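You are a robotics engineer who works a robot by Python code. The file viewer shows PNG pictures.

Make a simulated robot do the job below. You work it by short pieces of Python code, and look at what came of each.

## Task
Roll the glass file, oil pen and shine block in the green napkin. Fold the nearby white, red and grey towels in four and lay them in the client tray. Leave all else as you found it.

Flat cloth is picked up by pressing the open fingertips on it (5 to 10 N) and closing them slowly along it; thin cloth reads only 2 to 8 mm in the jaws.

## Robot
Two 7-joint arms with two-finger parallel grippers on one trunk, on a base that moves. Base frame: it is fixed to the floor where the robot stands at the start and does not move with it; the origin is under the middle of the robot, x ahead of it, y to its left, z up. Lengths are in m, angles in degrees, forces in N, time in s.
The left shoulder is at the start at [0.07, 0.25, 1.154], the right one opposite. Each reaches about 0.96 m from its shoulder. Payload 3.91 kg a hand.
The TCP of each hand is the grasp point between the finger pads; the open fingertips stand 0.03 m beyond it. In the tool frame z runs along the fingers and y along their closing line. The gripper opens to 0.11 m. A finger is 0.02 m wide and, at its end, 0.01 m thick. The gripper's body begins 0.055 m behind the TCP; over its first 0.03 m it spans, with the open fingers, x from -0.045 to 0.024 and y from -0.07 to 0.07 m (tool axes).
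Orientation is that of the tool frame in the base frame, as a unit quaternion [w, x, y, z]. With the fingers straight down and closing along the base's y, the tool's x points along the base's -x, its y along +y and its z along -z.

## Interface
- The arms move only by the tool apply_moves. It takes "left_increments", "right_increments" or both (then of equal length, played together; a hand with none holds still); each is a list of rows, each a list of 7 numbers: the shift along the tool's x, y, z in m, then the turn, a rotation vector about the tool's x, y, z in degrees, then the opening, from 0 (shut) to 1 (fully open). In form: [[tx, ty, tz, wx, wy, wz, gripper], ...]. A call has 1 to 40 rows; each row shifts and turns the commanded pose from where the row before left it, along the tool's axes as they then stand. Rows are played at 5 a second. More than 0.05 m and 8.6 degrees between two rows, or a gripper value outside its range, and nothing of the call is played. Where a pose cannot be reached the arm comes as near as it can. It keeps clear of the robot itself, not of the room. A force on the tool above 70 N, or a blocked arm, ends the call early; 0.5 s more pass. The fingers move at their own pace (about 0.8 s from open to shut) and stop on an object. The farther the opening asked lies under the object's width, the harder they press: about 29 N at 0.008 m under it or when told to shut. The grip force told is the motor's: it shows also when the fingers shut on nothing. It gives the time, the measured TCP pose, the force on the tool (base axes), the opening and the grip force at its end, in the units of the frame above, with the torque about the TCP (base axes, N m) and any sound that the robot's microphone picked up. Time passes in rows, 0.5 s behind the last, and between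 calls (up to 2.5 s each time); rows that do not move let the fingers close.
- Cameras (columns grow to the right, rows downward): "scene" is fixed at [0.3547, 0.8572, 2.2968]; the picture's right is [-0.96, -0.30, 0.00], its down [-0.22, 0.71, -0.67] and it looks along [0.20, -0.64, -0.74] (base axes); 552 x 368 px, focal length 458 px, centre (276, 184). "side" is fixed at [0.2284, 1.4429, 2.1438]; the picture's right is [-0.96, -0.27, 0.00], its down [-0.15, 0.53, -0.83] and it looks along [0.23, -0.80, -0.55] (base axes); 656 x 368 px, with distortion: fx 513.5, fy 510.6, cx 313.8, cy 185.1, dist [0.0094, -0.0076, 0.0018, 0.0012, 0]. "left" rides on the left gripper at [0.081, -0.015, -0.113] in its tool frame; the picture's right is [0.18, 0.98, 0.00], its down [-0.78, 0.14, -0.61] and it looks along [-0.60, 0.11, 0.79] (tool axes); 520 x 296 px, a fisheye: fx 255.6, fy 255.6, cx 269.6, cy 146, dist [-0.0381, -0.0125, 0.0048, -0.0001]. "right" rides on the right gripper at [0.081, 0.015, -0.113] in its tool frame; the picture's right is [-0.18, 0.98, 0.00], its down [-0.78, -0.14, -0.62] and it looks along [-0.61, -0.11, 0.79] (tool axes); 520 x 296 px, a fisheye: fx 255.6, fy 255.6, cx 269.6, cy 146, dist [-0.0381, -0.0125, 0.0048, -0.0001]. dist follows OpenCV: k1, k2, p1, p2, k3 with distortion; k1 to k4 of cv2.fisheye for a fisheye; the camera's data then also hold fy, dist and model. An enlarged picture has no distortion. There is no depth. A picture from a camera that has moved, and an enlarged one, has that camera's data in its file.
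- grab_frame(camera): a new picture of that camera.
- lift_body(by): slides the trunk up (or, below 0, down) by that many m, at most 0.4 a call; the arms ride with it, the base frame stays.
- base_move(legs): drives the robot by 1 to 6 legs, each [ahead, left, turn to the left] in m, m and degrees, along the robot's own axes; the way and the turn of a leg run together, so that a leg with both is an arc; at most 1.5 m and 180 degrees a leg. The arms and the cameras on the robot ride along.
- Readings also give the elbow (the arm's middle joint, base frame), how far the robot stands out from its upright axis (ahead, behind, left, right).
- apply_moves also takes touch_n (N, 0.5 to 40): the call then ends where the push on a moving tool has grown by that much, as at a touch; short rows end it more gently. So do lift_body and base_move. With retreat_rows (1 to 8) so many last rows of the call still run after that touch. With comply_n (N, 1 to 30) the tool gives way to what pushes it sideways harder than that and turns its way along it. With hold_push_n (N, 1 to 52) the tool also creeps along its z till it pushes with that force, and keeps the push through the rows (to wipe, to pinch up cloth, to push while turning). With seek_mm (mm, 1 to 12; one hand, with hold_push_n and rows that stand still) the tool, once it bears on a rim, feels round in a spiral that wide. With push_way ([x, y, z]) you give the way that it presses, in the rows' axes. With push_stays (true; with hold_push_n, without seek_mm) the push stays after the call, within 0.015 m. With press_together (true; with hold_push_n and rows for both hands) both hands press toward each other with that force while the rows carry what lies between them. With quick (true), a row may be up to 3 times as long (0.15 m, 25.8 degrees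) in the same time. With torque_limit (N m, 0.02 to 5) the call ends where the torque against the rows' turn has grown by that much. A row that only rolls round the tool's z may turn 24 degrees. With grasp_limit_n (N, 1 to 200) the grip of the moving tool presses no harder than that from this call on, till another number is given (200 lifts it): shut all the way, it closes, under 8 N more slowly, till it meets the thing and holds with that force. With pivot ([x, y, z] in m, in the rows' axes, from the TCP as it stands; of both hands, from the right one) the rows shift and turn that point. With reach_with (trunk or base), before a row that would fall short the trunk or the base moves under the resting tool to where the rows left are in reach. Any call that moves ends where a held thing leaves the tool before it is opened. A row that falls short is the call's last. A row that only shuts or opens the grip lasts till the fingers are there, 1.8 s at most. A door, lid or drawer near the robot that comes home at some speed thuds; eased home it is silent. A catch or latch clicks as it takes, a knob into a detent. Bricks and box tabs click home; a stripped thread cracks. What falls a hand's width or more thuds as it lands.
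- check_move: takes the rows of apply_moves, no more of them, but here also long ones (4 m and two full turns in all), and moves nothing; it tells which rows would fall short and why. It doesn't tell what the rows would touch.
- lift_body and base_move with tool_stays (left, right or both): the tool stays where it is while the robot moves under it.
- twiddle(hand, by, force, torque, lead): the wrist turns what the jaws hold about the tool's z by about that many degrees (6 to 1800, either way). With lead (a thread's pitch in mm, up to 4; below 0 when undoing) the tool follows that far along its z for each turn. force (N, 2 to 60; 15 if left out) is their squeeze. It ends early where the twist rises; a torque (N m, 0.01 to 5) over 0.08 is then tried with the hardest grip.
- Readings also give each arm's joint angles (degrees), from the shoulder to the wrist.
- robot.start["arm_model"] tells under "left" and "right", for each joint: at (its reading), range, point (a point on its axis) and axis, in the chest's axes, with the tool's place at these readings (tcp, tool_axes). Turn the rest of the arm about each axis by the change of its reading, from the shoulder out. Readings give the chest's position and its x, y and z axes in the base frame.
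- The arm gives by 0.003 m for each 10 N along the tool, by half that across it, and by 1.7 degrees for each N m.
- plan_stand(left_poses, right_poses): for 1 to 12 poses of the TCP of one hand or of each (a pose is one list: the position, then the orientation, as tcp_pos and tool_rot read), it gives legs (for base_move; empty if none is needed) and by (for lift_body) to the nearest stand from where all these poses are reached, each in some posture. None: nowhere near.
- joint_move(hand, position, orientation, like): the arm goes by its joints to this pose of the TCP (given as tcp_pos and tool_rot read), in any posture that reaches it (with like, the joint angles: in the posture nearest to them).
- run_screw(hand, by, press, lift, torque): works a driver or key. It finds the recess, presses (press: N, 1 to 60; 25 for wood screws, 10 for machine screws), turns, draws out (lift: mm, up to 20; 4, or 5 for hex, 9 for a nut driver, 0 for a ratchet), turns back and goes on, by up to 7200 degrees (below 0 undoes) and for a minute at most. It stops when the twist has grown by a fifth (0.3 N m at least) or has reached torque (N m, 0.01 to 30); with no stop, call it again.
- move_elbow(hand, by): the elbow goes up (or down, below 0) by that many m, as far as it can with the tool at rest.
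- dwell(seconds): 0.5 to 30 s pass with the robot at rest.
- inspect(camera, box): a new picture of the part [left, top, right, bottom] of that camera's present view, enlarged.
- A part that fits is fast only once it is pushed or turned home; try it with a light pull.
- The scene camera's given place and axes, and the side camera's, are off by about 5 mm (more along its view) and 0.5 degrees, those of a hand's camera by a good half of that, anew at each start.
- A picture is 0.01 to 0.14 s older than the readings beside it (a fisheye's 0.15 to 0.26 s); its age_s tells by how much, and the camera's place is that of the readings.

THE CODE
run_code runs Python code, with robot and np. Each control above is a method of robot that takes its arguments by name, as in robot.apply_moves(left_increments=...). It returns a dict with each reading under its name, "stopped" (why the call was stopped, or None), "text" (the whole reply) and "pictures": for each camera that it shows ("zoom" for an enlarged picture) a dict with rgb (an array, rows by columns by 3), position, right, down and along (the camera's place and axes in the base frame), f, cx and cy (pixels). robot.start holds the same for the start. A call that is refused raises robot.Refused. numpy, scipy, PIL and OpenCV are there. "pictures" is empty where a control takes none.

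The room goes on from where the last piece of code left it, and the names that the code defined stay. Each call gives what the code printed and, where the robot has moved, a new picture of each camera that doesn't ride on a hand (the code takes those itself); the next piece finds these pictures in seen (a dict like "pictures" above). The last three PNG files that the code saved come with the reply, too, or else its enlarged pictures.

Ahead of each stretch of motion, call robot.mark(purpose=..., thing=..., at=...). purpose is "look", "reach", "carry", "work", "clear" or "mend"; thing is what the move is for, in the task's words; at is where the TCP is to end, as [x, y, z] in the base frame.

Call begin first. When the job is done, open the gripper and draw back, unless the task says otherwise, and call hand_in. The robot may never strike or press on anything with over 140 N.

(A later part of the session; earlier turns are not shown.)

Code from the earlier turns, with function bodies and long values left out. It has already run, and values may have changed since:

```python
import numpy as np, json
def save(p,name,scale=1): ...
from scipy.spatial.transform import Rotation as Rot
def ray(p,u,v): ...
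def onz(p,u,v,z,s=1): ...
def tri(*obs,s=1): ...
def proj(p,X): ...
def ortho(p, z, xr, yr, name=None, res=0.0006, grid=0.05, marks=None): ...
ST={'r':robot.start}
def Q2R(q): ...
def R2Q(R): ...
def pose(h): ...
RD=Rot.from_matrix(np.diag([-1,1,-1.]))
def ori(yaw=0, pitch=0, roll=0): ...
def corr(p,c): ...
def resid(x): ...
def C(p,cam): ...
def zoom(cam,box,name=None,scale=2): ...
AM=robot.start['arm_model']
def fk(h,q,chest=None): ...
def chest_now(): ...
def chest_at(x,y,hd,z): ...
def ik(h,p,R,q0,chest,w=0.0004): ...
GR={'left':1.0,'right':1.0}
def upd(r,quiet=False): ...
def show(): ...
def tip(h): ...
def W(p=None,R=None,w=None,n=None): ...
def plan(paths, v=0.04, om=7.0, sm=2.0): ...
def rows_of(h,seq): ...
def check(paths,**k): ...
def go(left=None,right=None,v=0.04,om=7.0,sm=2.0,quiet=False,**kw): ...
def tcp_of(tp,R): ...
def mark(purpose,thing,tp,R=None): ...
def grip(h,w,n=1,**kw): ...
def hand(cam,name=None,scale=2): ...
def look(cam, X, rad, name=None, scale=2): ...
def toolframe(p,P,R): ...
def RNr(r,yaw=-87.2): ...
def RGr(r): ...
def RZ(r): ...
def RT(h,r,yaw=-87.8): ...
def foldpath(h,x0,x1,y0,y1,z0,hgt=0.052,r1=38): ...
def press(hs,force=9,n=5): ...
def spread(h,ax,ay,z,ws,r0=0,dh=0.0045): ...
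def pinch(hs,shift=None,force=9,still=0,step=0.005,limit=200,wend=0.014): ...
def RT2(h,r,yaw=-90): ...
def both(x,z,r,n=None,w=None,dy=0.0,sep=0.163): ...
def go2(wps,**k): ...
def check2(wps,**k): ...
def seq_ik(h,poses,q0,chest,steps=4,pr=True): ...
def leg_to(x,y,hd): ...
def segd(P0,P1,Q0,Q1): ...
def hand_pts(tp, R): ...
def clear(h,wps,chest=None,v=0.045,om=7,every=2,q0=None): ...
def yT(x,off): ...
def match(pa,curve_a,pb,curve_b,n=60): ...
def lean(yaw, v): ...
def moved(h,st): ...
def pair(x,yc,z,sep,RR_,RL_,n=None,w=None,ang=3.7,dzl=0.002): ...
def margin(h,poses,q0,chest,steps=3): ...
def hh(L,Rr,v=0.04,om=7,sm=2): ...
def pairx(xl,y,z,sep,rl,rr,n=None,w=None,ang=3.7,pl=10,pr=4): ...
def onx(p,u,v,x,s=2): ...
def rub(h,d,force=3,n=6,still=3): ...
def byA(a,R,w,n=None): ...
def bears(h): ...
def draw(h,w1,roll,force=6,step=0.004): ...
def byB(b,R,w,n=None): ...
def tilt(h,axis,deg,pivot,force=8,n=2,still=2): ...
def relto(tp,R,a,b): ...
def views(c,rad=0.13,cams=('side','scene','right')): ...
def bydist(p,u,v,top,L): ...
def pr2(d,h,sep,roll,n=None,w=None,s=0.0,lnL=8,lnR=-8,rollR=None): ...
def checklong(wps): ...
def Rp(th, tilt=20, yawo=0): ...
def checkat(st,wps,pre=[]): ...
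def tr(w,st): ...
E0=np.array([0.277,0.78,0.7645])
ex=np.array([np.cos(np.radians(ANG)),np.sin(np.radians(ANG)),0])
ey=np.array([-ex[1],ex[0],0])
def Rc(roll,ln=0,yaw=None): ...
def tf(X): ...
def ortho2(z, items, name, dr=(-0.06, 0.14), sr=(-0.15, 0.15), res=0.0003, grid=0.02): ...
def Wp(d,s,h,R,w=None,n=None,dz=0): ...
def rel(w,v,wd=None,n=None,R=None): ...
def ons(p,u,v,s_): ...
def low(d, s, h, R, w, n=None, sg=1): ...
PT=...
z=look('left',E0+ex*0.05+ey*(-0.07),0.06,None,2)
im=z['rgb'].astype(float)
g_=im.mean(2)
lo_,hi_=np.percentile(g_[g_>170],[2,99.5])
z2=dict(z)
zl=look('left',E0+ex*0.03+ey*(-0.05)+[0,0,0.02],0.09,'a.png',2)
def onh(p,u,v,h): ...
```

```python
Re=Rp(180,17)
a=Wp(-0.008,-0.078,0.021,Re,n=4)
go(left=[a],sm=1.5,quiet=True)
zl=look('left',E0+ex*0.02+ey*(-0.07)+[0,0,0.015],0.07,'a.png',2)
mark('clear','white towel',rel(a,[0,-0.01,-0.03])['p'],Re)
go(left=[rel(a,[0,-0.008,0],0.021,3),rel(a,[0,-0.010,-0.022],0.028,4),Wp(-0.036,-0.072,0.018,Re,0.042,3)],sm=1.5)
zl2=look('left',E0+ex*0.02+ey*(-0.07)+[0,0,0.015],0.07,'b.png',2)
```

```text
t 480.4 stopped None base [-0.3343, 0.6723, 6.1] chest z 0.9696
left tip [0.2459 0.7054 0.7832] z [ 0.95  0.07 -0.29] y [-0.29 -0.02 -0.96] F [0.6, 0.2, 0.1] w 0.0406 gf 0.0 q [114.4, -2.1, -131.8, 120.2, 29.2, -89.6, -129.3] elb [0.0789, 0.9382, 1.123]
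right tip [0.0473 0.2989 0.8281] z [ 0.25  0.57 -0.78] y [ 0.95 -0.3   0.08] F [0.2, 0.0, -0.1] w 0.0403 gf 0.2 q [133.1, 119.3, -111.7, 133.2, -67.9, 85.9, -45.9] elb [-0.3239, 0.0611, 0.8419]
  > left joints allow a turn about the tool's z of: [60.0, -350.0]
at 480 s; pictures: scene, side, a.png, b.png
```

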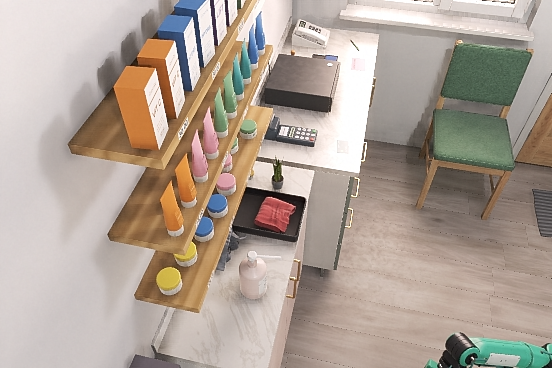

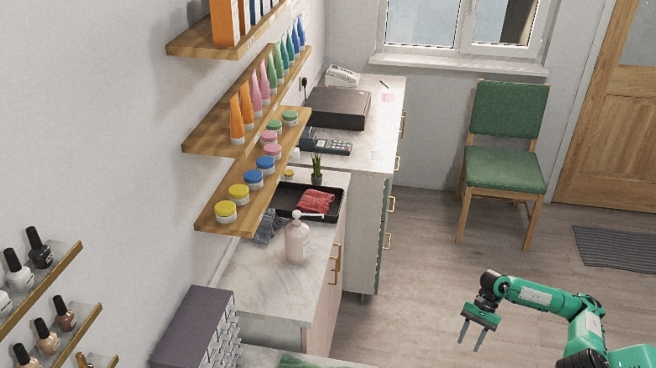

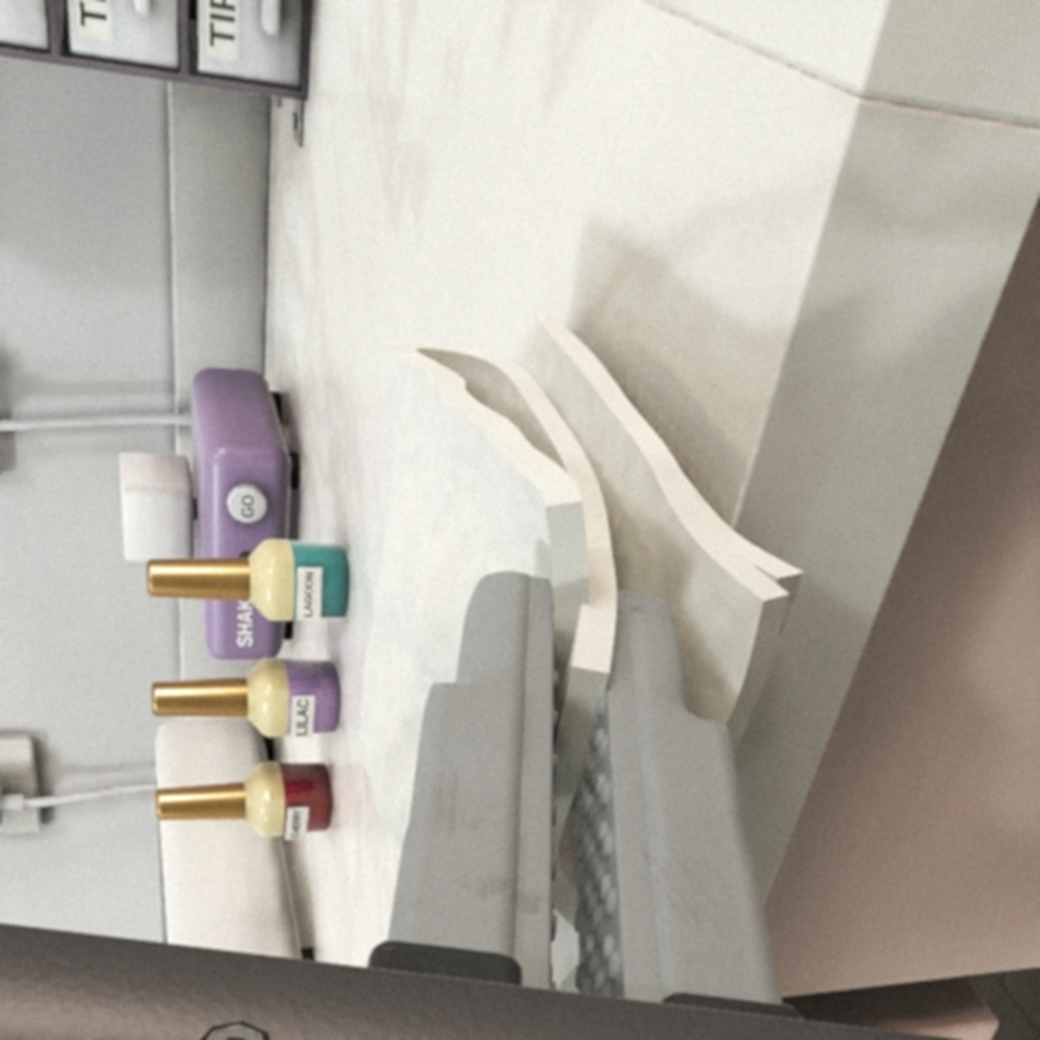

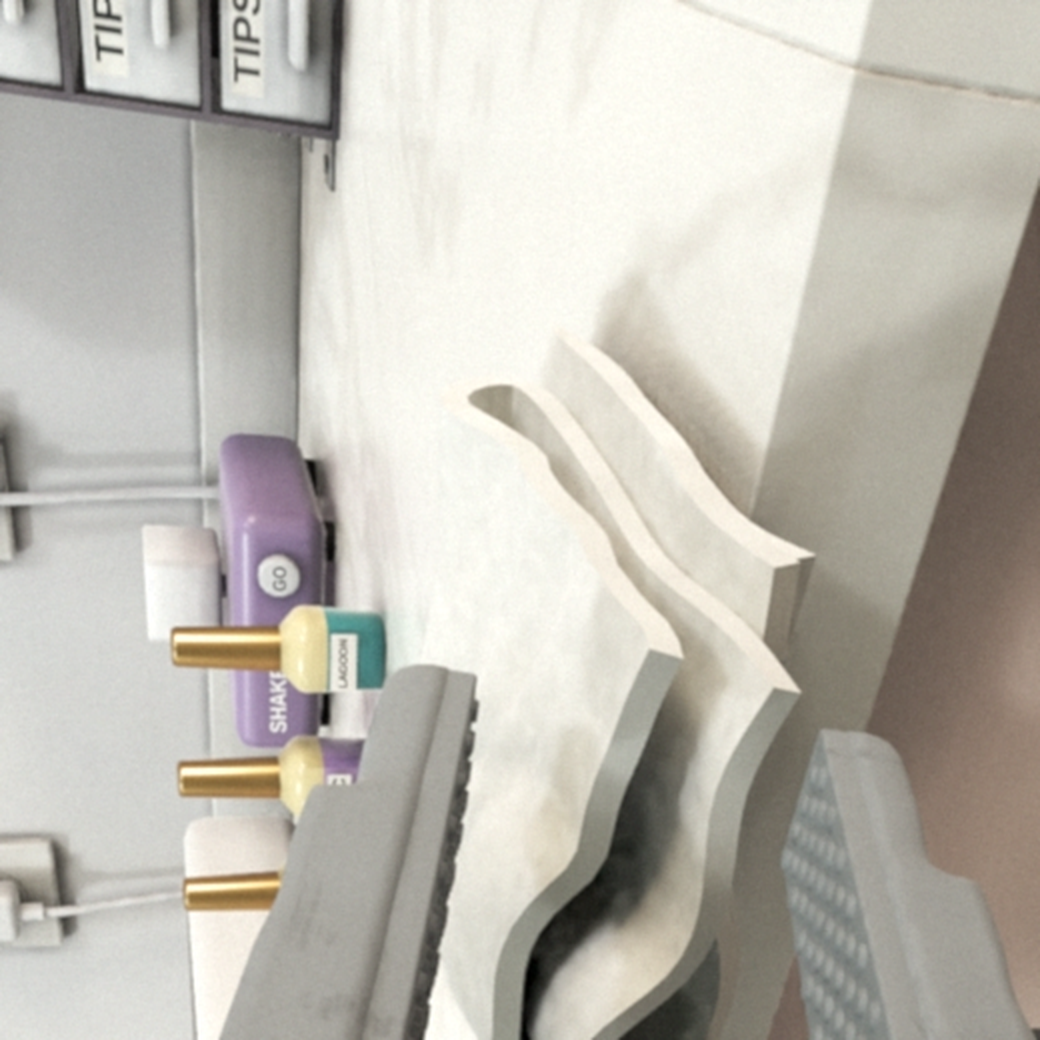

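```python
print('bottom',onh(zl2,810,555,-0.001),onh(zl2,785,565,0.003))
for h in(0.004,0.008,0.012,0.016,0.02): print(h,'inner',onh(zl2,790,690,h),'outer',onh(zl2,665,655,h),'far top',onh(zl2,455,390,h+0.01))
print(tf(tri((zl,795,570),(zl2,810,555),s=2)[0]),tf(tri((zl,775,595),(zl2,785,565),s=2)[0]))
hand('left','a.png',2)
look('side',E0+[0.03,-0.2,0],0.1,'b.png',2) if False else None
```

```text
bottom [-0.0312 -0.0979 -0.001 ] [-0.0332 -0.0973  0.003 ]
0.004 inner [-0.0442 -0.0867  0.004 ] outer [-0.0064 -0.0715  0.004 ] far top [ 0.1012 -0.0736  0.014 ]
0.008 inner [-0.0512 -0.0906  0.008 ] outer [-0.0155 -0.0762  0.008 ] far top [ 0.0834 -0.0789  0.018 ]
0.012 inner [-0.0582 -0.0944  0.012 ] outer [-0.0247 -0.0808  0.012 ] far top [ 0.0656 -0.0842  0.022 ]
0.016 inner [-0.0652 -0.0982  0.016 ] outer [-0.0338 -0.0855  0.016 ] far top [ 0.0479 -0.0895  0.026 ]
0.02 inner [-0.0722 -0.102   0.02  ] outer [-0.043  -0.0902  0.02  ] far top [ 0.0301 -0.0948  0.03  ]
[-0.0048 -0.0867 -0.0152] [-0.0202 -0.0914 -0.0033]
at 480 s; pictures: a.png
```

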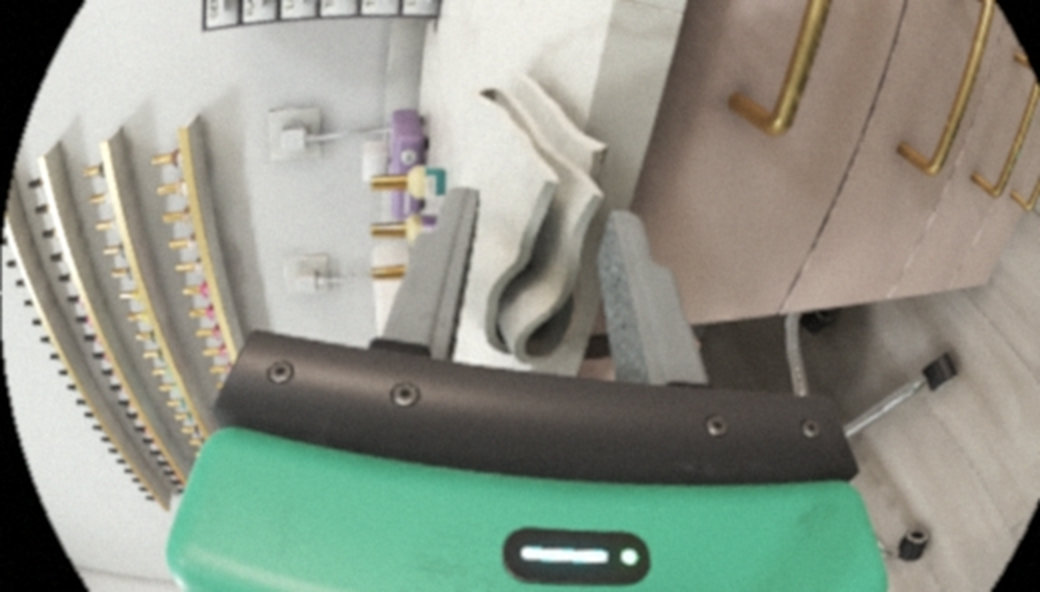

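```python
Rq=Rp(180,14);s4=-0.066
L=[low(-0.046,s4-0.002,-0.016,Rq,0.05,3,-1),low(-0.0045,s4,-0.015,Rq,0.05,5,-1)]
mark('mend','white towel',E0+ex*(-0.003)+ey*s4+[0,0,0.004],Rq)
go(left=L,sm=1.5)
zl=look('left',E0+ex*0.0+ey*(-0.07)+[0,0,0.008],0.06,'a.png',2)
```

```text
t 482.8 stopped None base [-0.3343, 0.6723, 6.1] chest z 0.9686
left tip [0.2826 0.7147 0.7736] z [ 0.97  0.07 -0.24] y [-0.24 -0.02 -0.97] F [0.6, 0.0, 0.1] w 0.0497 gf 0.0 q [110.4, 0.4, -133.0, 115.2, 22.5, -88.7, -132.0] elb [0.0879, 0.9571, 1.096]
right tip [0.0473 0.2989 0.8281] z [ 0.25  0.57 -0.78] y [ 0.95 -0.3   0.08] F [0.3, -0.1, -0.1] w 0.0403 gf 0.1 q [133.2, 119.3, -111.7, 133.2, -67.9, 86.0, -45.9] elb [-0.324, 0.0609, 0.8408]
  > left joints allow a turn about the tool's z of: [60.0, -350.0]
at 483 s; pictures: scene, side, a.png
```

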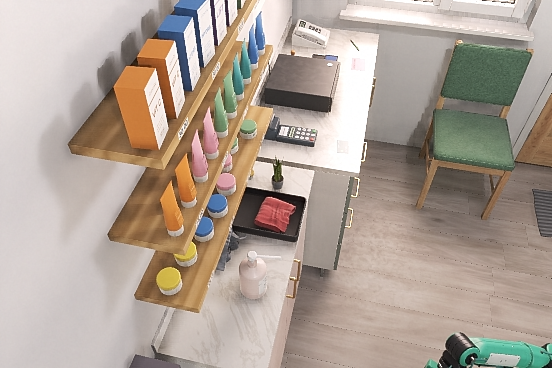

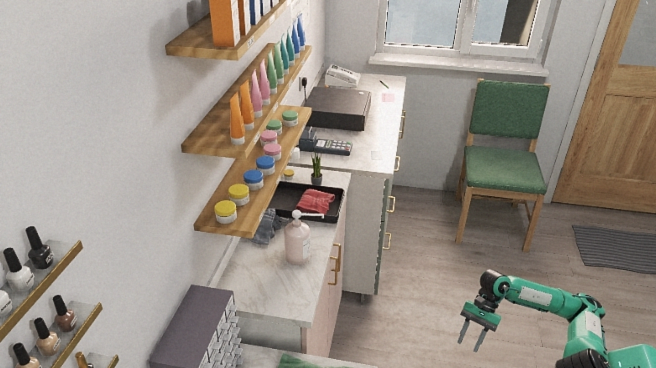

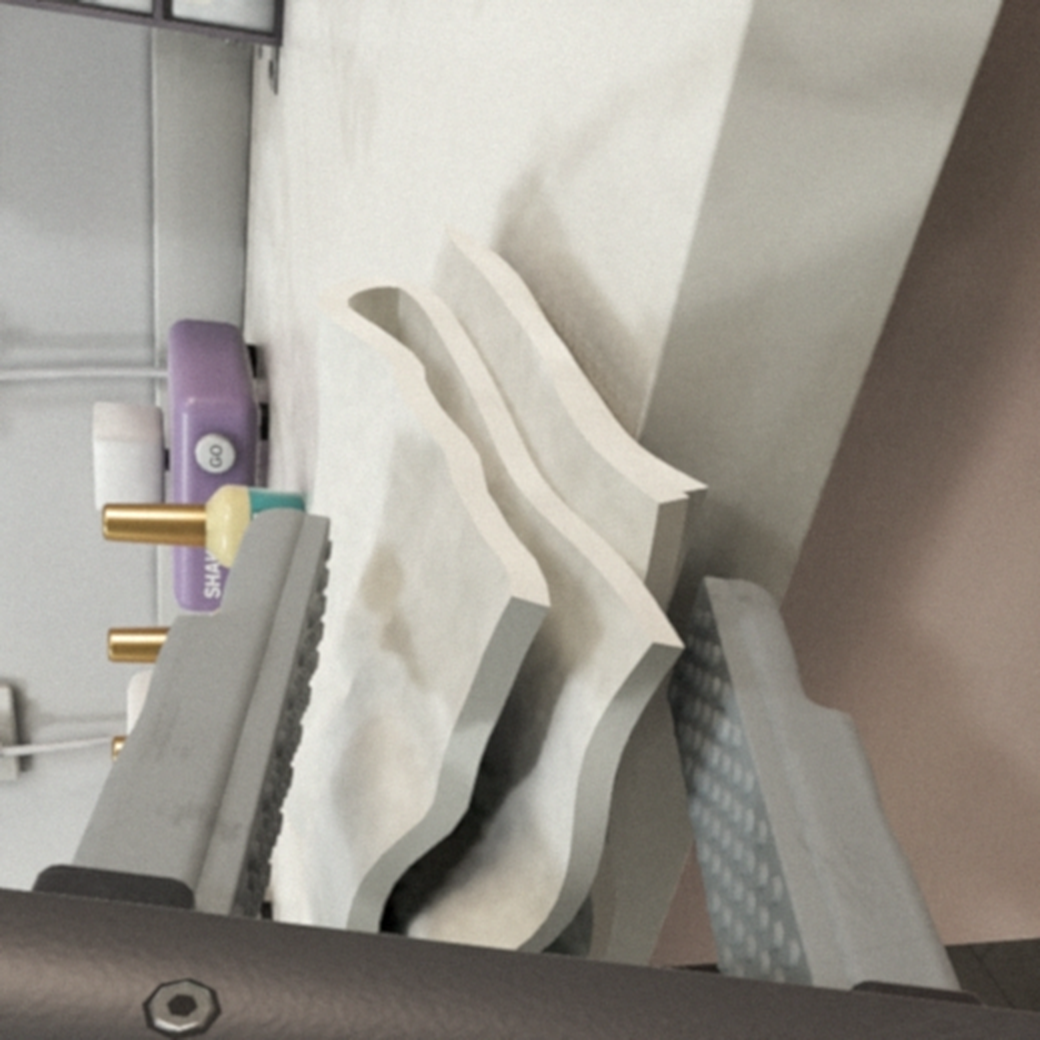

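```python
for nm,a_,b_ in(('outer top',(665,655),(531,602)),('inner top',(790,690),(667,645)),('inner bottom',(785,565),(673,498)),('bottom',(810,555),(700,488))):
    X,e=tri((zl2,*a_),(zl,*b_),s=2);print(nm,tf(X),e)
go(left=[low(-0.003,s4,-0.003,Rq,0.016,5,-1)],sm=1,quiet=True)
r=robot.apply_moves(left_increments=[[0,0.002,0,0,0,0,0],[0,0,0,0,0,0,0]],grasp_limit_n=200);GR['left']=0.0;upd(r)
zl=look('left',E0+ex*0.0+ey*(-0.07)+[0,0,0.008],0.06,'a.png',2);hand('left','b.png',2);print(tf(tip('left')))
```

```text
outer top [-0.0406 -0.0897  0.0202] [0.0012, 0.0012]
inner top [-0.0414 -0.0857  0.0042] [0.0016, 0.0016]
inner bottom [-0.0276 -0.0954  0.0015] [0.0013, 0.0013]
bottom [-0.0274 -0.0967 -0.0015] [0.0014, 0.0014]
t 485.4 stopped None base [-0.3343, 0.6723, 6.1] chest z 0.9686
left tip [0.2809 0.7132 0.7688] z [ 0.97  0.06 -0.24] y [-0.24 -0.02 -0.97] F [2.0, 0.1, 6.0] w 0.0104 gf 28.2 q [108.7, 1.0, -132.3, 115.0, 21.0, -89.6, -133.0] elb [0.091, 0.9609, 1.0839]
right tip [0.0471 0.2989 0.8281] z [ 0.25  0.57 -0.78] y [ 0.95 -0.3   0.08] F [0.3, -0.1, -0.1] w 0.0403 gf 0.1 q [133.2, 119.3, -111.7, 133.2, -67.9, 86.0, -45.9] elb [-0.324, 0.0609, 0.8408]
  > left joints allow a turn about the tool's z of: [60.0, -350.0]
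[-0.0007 -0.0669  0.0043]
at 485 s; pictures: scene, side, a.png, b.png
```

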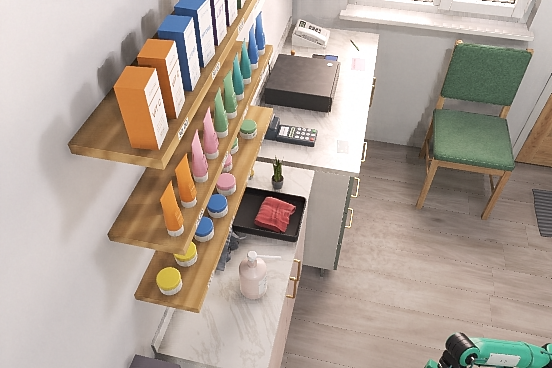

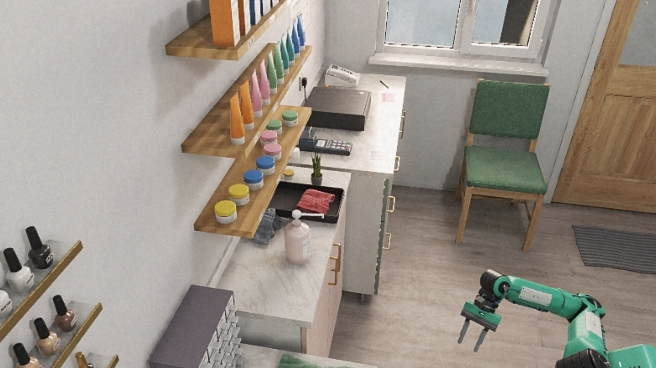

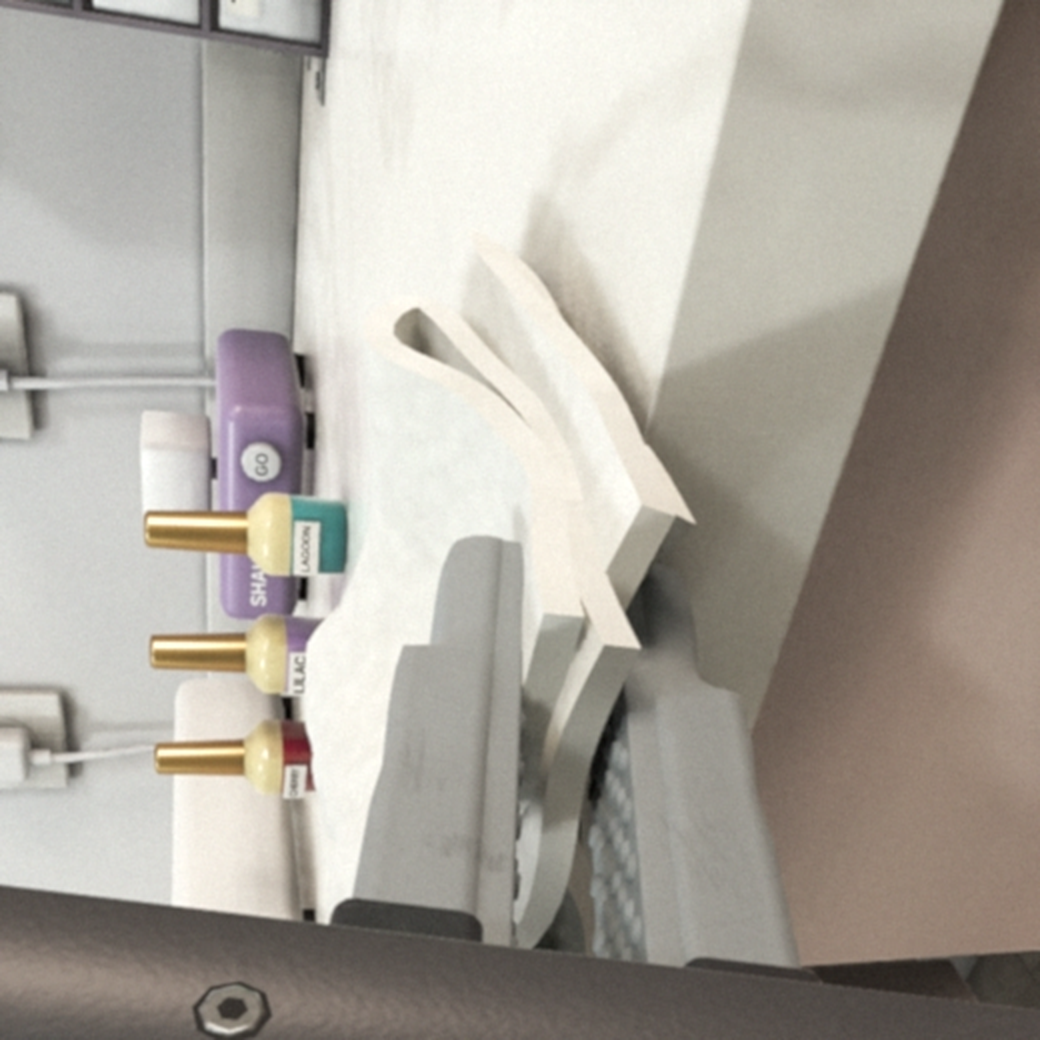

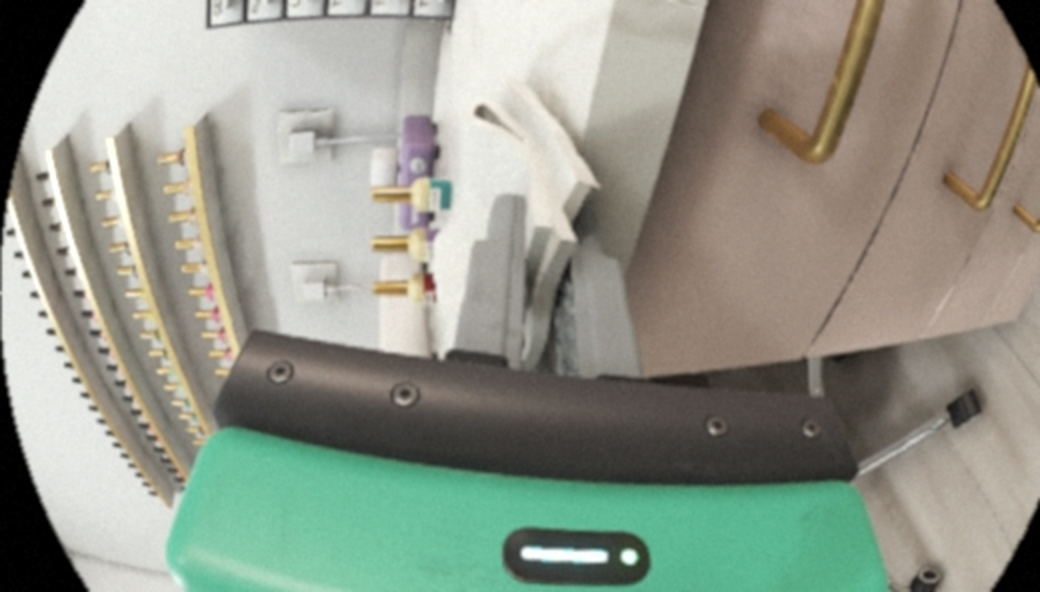

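```python
mark('carry','white towel',tip('left')+[0,0,0.22],Rq)
r=robot.lift_body(by=0.22);upd(r)
hand('left','a.png',2);look('left',tip('left')+[0.02,0.02,-0.02],0.08,'b.png',2)
```

```text
t 488.6 stopped None base [-0.3343, 0.6723, 6.1] chest z 1.1899
left tip [0.2807 0.7132 0.9861] z [ 0.97  0.06 -0.25] y [-0.24 -0.01 -0.97] F [0.6, 0.1, -0.2] w 0.0101 gf 27.4 q [108.3, 1.1, -132.3, 115.0, 21.0, -89.6, -133.4] elb [0.0911, 0.9619, 1.3031]
right tip [0.0473 0.2986 1.0476] z [ 0.25  0.57 -0.78] y [ 0.95 -0.3   0.08] F [0.1, -0.1, 0.1] w 0.0403 gf 0.2 q [133.3, 119.5, -111.9, 133.2, -68.0, 86.1, -46.0] elb [-0.3249, 0.0621, 1.0612]
at 489 s; pictures: scene, side, a.png, b.png
```

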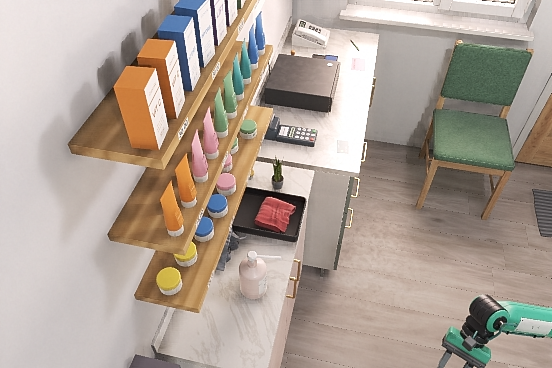

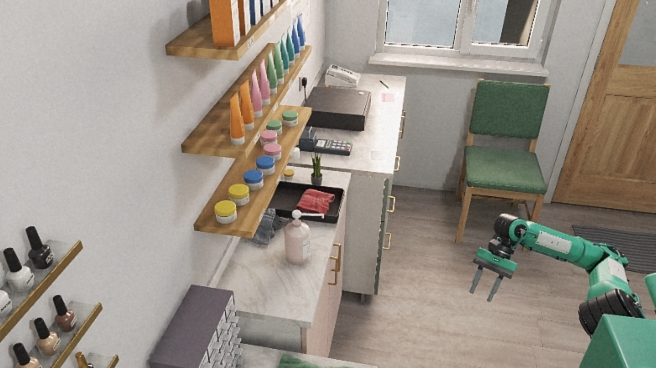

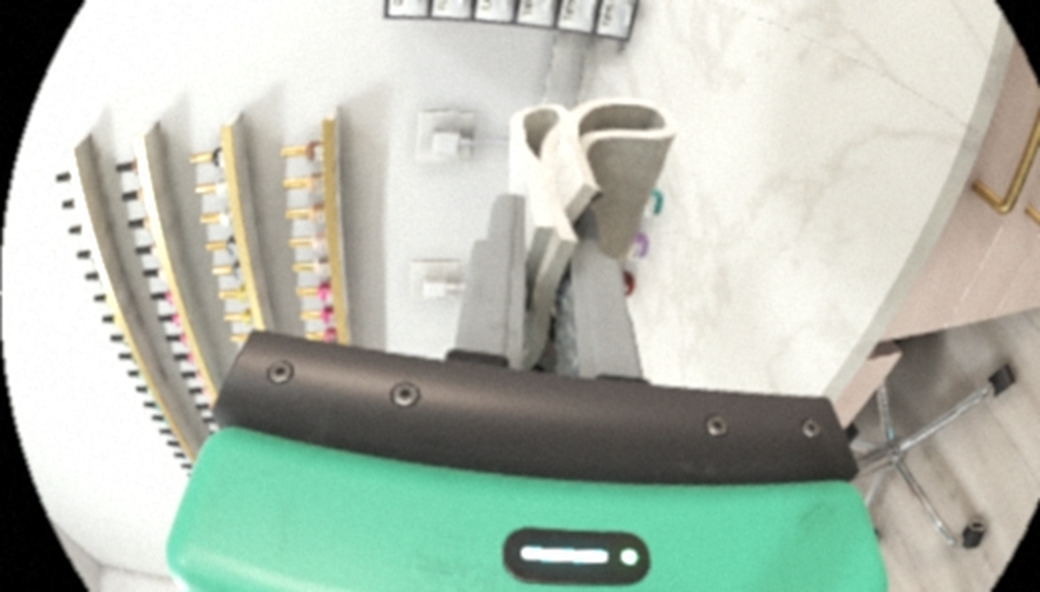

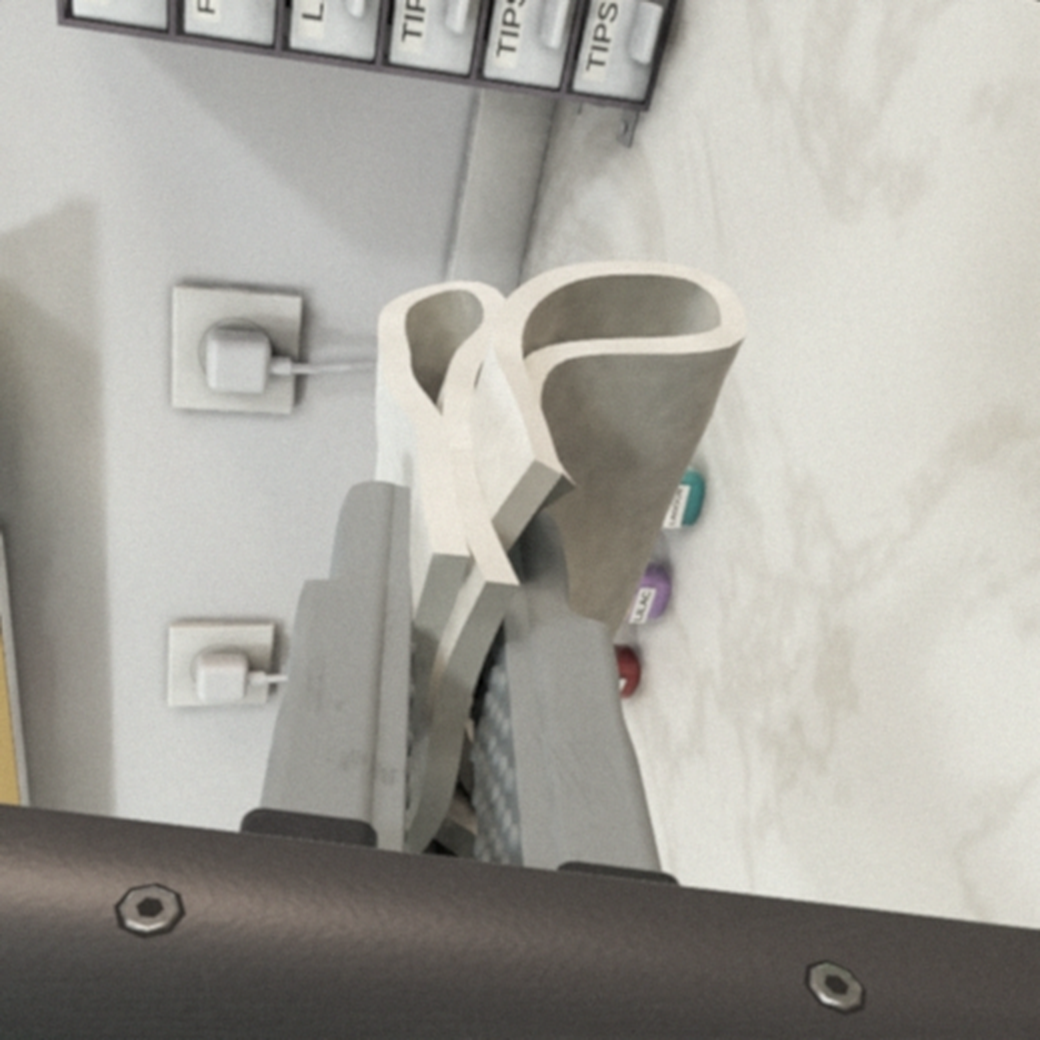

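```python
here=ST['r']['robot x, y, heading']
def Wt(x,y,z,tilt,w=None,n=None,th=180,yo=0): return W((x,y,z),Rp(th,tilt,yo),w,n)
TR=[Wt(0.66,-0.205,1.02,22),Wt(0.825,-0.192,0.985,35),Wt(0.825,-0.192,0.95,40),Wt(0.80,-0.194,0.925,48),Wt(0.785,-0.195,0.908,52)]
def checkL(st,wps,h='left'):
    ws=[tr(w,st) for w in wps]
    r=robot.check_move(**{h+'_increments':rows_of(h,[(w['p']-w['R'].apply([0,0,.03]),w['R'],GR[h]) for w in ws])});print(st,r['text'][:400])
lo,hi=np.array(AM['left']['range']).T
for st in [(-0.05,-0.28,-4.6,1.19),(-0.10,-0.30,0,1.19),(-0.12,-0.35,3,1.19),(-0.10,-0.25,-8,1.19),(-0.12,-0.28,-3,1.19)]:
    checkL(st,TR);ch=chest_at(*st);t0,R0=relto(tip('left'),pose('left')[1],here,st)
    qs=seq_ik('left',[('0',t0,R0)]+[(str(i),w['p'],w['R']) for i,w in enumerate(TR)],ST['r']['left_joint angles'],ch,pr=False)
    print('  ',t0,[int(np.min(np.minimum(q-lo,hi-q))) for q in qs],qs[2].astype(int),qs[-1].astype(int),'right hand',relto(tip('right'),RD,here,st)[0])
```

```text
(-0.05, -0.28, -4.6, 1.19) left hand would fall short: row 4, 5 (row 4: joint 3, 7 at its end (1 is at the shoulder); short by 0.009 m and 3.0 degrees; another posture of the arm reaches the last pose; with reach_with the robot looks for a place from which the rows are in reach)
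   [ 0.5619 -0.354   0.9861] [15, 10, 4, 0, 0, 0] [ 108   15 -137   75   51  -43 -168] [ 109    9 -147   76   71  -34 -172] right hand [ 0.2556 -0.7181  1.0476]
(-0.1, -0.3, 0, 1.19) left hand would fall short: row 2, 3, 4, 5 (row 2: joint 3, 7 at its end (1 is at the shoulder); short by 0.008 m and 1.0 degrees; another posture of the arm reaches the last pose; with reach_with the robot looks for a place from which the rows are in reach)
   [ 0.5159 -0.3247  0.9861] [15, 11, 0, 0, 0, 0] [ 106    2 -147   58   63  -29 -172] [ 104    4 -147   64   68  -29 -172] right hand [ 0.2397 -0.7122  1.0476]
(-0.12, -0.35, 3, 1.19) left hand would fall short: row 2, 3, 4, 5 (row 2: joint 3, 7 at its end (1 is at the shoulder); short by 0.026 m and 2.0 degrees; another posture of the arm reaches the last pose; with reach_with the robot looks for a place from which the rows are in reach)
   [ 0.4963 -0.3424  0.9861] [15, 10, 0, 0, 0, 0] [ 103    2 -147   53   60  -24 -172] [ 102    4 -147   59   65  -25 -172] right hand [ 0.2408 -0.7438  1.0476]
(-0.1, -0.25, -8, 1.19) left hand would fall short: row 3, 4, 5 (row 3: joint 3, 7 at its end (1 is at the shoulder); short by 0.016 m and 3.0 degrees; another posture of the arm reaches the last pose; with reach_with the robot looks for a place from which the rows are in reach)
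   [ 0.5065 -0.3601  0.9861] [15, 11, 0, 0, 0, 0] [ 107   10 -143   64   61  -36 -172] [ 106    9 -147   68   71  -33 -172] right hand [ 0.179  -0.7054  1.0476]
(-0.12, -0.28, -3, 1.19) left hand would fall short: row 2, 3, 4, 5 (row 2: joint 3, 7 at its end (1 is at the shoulder); short by 0.015 m and 1.0 degrees; another posture of the arm reaches the last pose; with reach_with the robot looks for a place from which the rows are in reach)
   [ 0.4938 -0.3369  0.9861] [15, 11, 0, 0, 0, 0] [ 105    4 -147   56   63  -30 -172] [ 103    5 -147   61   69  -30 -172] right hand [ 0.1977 -0.7094  1.0476]
at 489 s; pictures: scene, side
```

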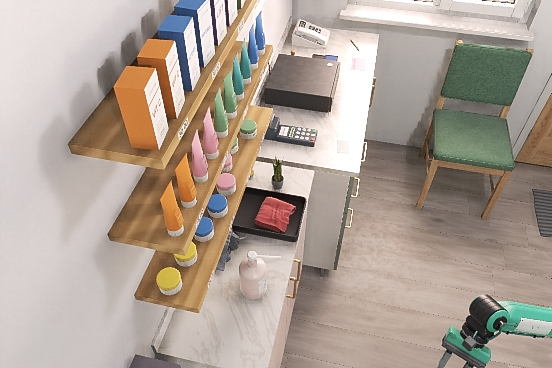

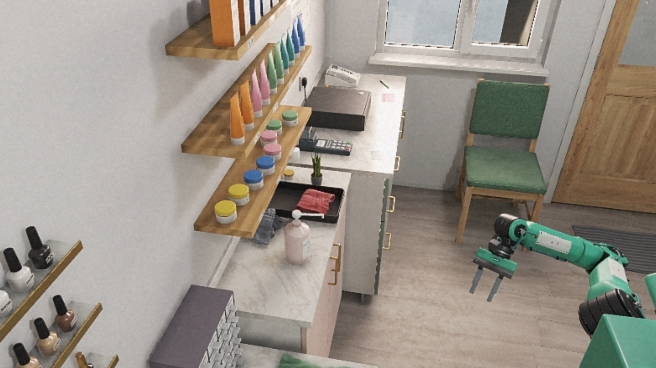

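```python
T4=(-0.05,-0.28,-4.6,1.19)
t0,R0=relto(tip('left'),pose('left')[1],here,T4)
TR=[Wt(0.58,-0.31,1.04,30,th=120),Wt(0.62,-0.27,1.05,35,th=60),Wt(0.68,-0.235,1.04,32,th=0),Wt(0.825,-0.222,0.99,35,th=0),Wt(0.825,-0.222,0.95,40,th=0),Wt(0.80,-0.224,0.925,48,th=0),Wt(0.785,-0.225,0.908,52,th=0)]
checkL(T4,TR);ch=chest_at(*T4)
qs=seq_ik('left',[('0',t0,R0)]+[(str(i),w['p'],w['R']) for i,w in enumerate(TR)],ST['r']['left_joint angles'],ch)
# the drive: where do the packet and the elbows pass?
def arc(leg,st0,n=12):
    out=[]
    for s_ in np.linspace(0,1,n+1):
        th=np.radians(leg[2])*s_
        a_,b_=(np.sin(th)/th,(1-np.cos(th))/th) if abs(th)>1e-6 else(1,0)
        d=np.array([[a_,-b_],[b_,a_]])@np.array(leg[:2])*s_;d=Rot.from_euler('z',st0[2],degrees=True).apply([*d,0])
        out.append((st0[0]+d[0],st0[1]+d[1],st0[2]+leg[2]*s_))
    return out
leg=leg_to(*T4[:3]);print(leg)
for st in arc(leg,here): print(np.round(st,2),'tip',relto(tip('left'),RD,here,st)[0].round(2),'Lelb',relto(ST['r']['left_elbow'],RD,here,st)[0].round(2),'Rtip',relto(tip('right'),RD,here,st)[0].round(2),'Relb',relto(ST['r']['right_elbow'],RD,here,st)[0].round(2))
```

```text
(-0.05, -0.28, -4.6, 1.19) every row is in reach
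  0          [ 108    1 -132  114   21  -89 -134] 0.0 0.0 [ 0.422 -0.076  1.302]
  0          [ 100   17 -107  114   36  -93  -99] 0.0 0.0 [0.429 0.031 1.252]
  1          [ 88  26 -90 111  33 -93 -58] 0.0 0.0 [0.419 0.088 1.178]
  2          [ 73  28 -74 105  20 -89 -14] 0.0 0.0 [0.399 0.104 1.089]
  3          [ 73  20 -74  73  24 -68 -24] 0.0 0.0 [0.415 0.055 1.089]
  4          [ 72  19 -74  69  27 -67 -26] 0.0 0.0 [0.414 0.046 1.078]
  5          [ 72  19 -74  70  34 -71 -28] 0.0 0.0 [0.413 0.048 1.075]
  6          [ 71  20 -74  71  37 -73 -29] 0.0 0.0 [0.411 0.049 1.07 ]
[0.2722058054764902, -0.957330326325315, -10.7]
[-0.33  0.67  6.1 ] tip [0.28 0.71 0.99] Lelb [0.09 0.96 1.3 ] Rtip [0.05 0.3  1.05] Relb [-0.32  0.06  1.06]
[-0.3   0.6   5.21] tip [0.31 0.63 0.99] Lelb [0.13 0.88 1.3 ] Rtip [0.07 0.22 1.05] Relb [-0.3  -0.02  1.06]
[-0.27  0.52  4.32] tip [0.34 0.54 0.99] Lelb [0.16 0.79 1.3 ] Rtip [0.1  0.13 1.05] Relb [-0.28 -0.09  1.06]
[-0.25  0.44  3.42] tip [0.37 0.45 0.99] Lelb [0.19 0.71 1.3 ] Rtip [0.12 0.05 1.05] Relb [-0.27 -0.17  1.06]
[-0.22  0.36  2.53] tip [0.4  0.36 0.99] Lelb [0.22 0.62 1.3 ] Rtip [ 0.14 -0.04  1.05] Relb [-0.25 -0.25  1.06]
[-0.19  0.28  1.64] tip [0.42 0.28 0.99] Lelb [0.25 0.54 1.3 ] Rtip [ 0.16 -0.12  1.05] Relb [-0.23 -0.33  1.06]
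[-0.17  0.2   0.75] tip [0.45 0.19 0.99] Lelb [0.28 0.45 1.3 ] Rtip [ 0.18 -0.2   1.05] Relb [-0.22 -0.41  1.06]
[-0.15  0.12 -0.14] tip [0.47 0.1  0.99] Lelb [0.31 0.36 1.3 ] Rtip [ 0.19 -0.29  1.05] Relb [-0.2  -0.48  1.06]
[-0.12  0.04 -1.03] tip [0.49 0.01 0.99] Lelb [0.33 0.28 1.3 ] Rtip [ 0.21 -0.38  1.05] Relb [-0.19 -0.56  1.06]
[-0.1  -0.04 -1.92] tip [ 0.51 -0.08  0.99] Lelb [0.36 0.19 1.3 ] Rtip [ 0.22 -0.46  1.05] Relb [-0.18 -0.64  1.06]
[-0.08 -0.12 -2.82] tip [ 0.53 -0.17  0.99] Lelb [0.38 0.1  1.3 ] Rtip [ 0.23 -0.55  1.05] Relb [-0.17 -0.72  1.06]
[-0.07 -0.2  -3.71] tip [ 0.55 -0.26  0.99] Lelb [0.4  0.01 1.3 ] Rtip [ 0.25 -0.63  1.05] Relb [-0.16 -0.8   1.06]
[-0.05 -0.28 -4.6 ] tip [ 0.56 -0.35  0.99] Lelb [ 0.42 -0.07  1.3 ] Rtip [ 0.26 -0.72  1.05] Relb [-0.15 -0.88  1.06]
at 489 s; pictures: scene, side
```

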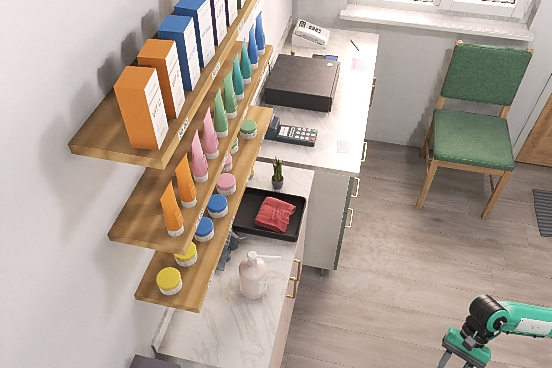

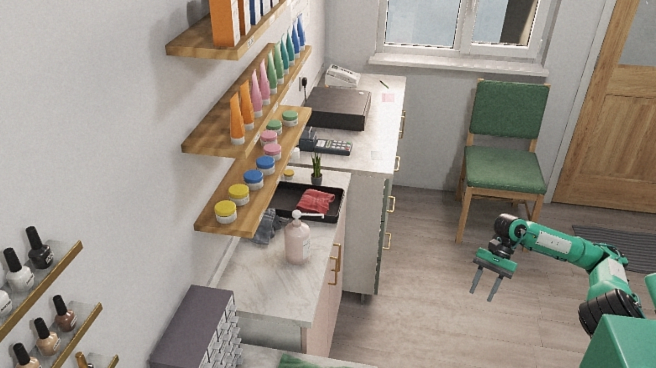

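```python
FL=[Wt(0.275,0.735,1.02,28,th=120,yo=3),Wt(0.27,0.76,1.035,34,th=60,yo=7),Wt(0.265,0.785,1.04,32,th=0,yo=10)]
check({'left':FL},om=8.3)
mark('carry','white towel',FL[-1]['p'],FL[-1]['R'])
go(left=FL,om=8.3,quiet=True)
t0,R0=relto(tip('left'),pose('left')[1],here,T4)
mark('carry','white towel',t0,R0)
r=robot.base_move(legs=[leg_to(*T4[:3])]);upd(r)
V=views(tip('left')+[0.03,-0.02,-0.03],0.09,('side','scene','left'))
```

```text
25 rows: every row is in reach
t 499.9 stopped None base [-0.0488, -0.2726, -4.4] chest z 1.1897
left tip [ 0.5563 -0.2763  1.0405] z [ 0.85  0.04 -0.53] y [0.53 0.03 0.85] F [0.8, 0.0, -0.2] w 0.0097 gf 26.4 q [67.5, 21.7, -72.7, 120.8, 14.0, -108.4, -9.3] elb [0.399, 0.0701, 1.0501]
right tip [ 0.2515 -0.7128  1.0478] z [ 0.35  0.52 -0.78] y [ 0.88 -0.47  0.08] F [0.0, -0.3, -0.3] w 0.0403 gf 0.1 q [133.3, 119.4, -111.9, 133.1, -68.0, 86.0, -46.0] elb [-0.1592, -0.875, 1.0611]
at 500 s; pictures: scene, side, a.png, b.png, c.png
```

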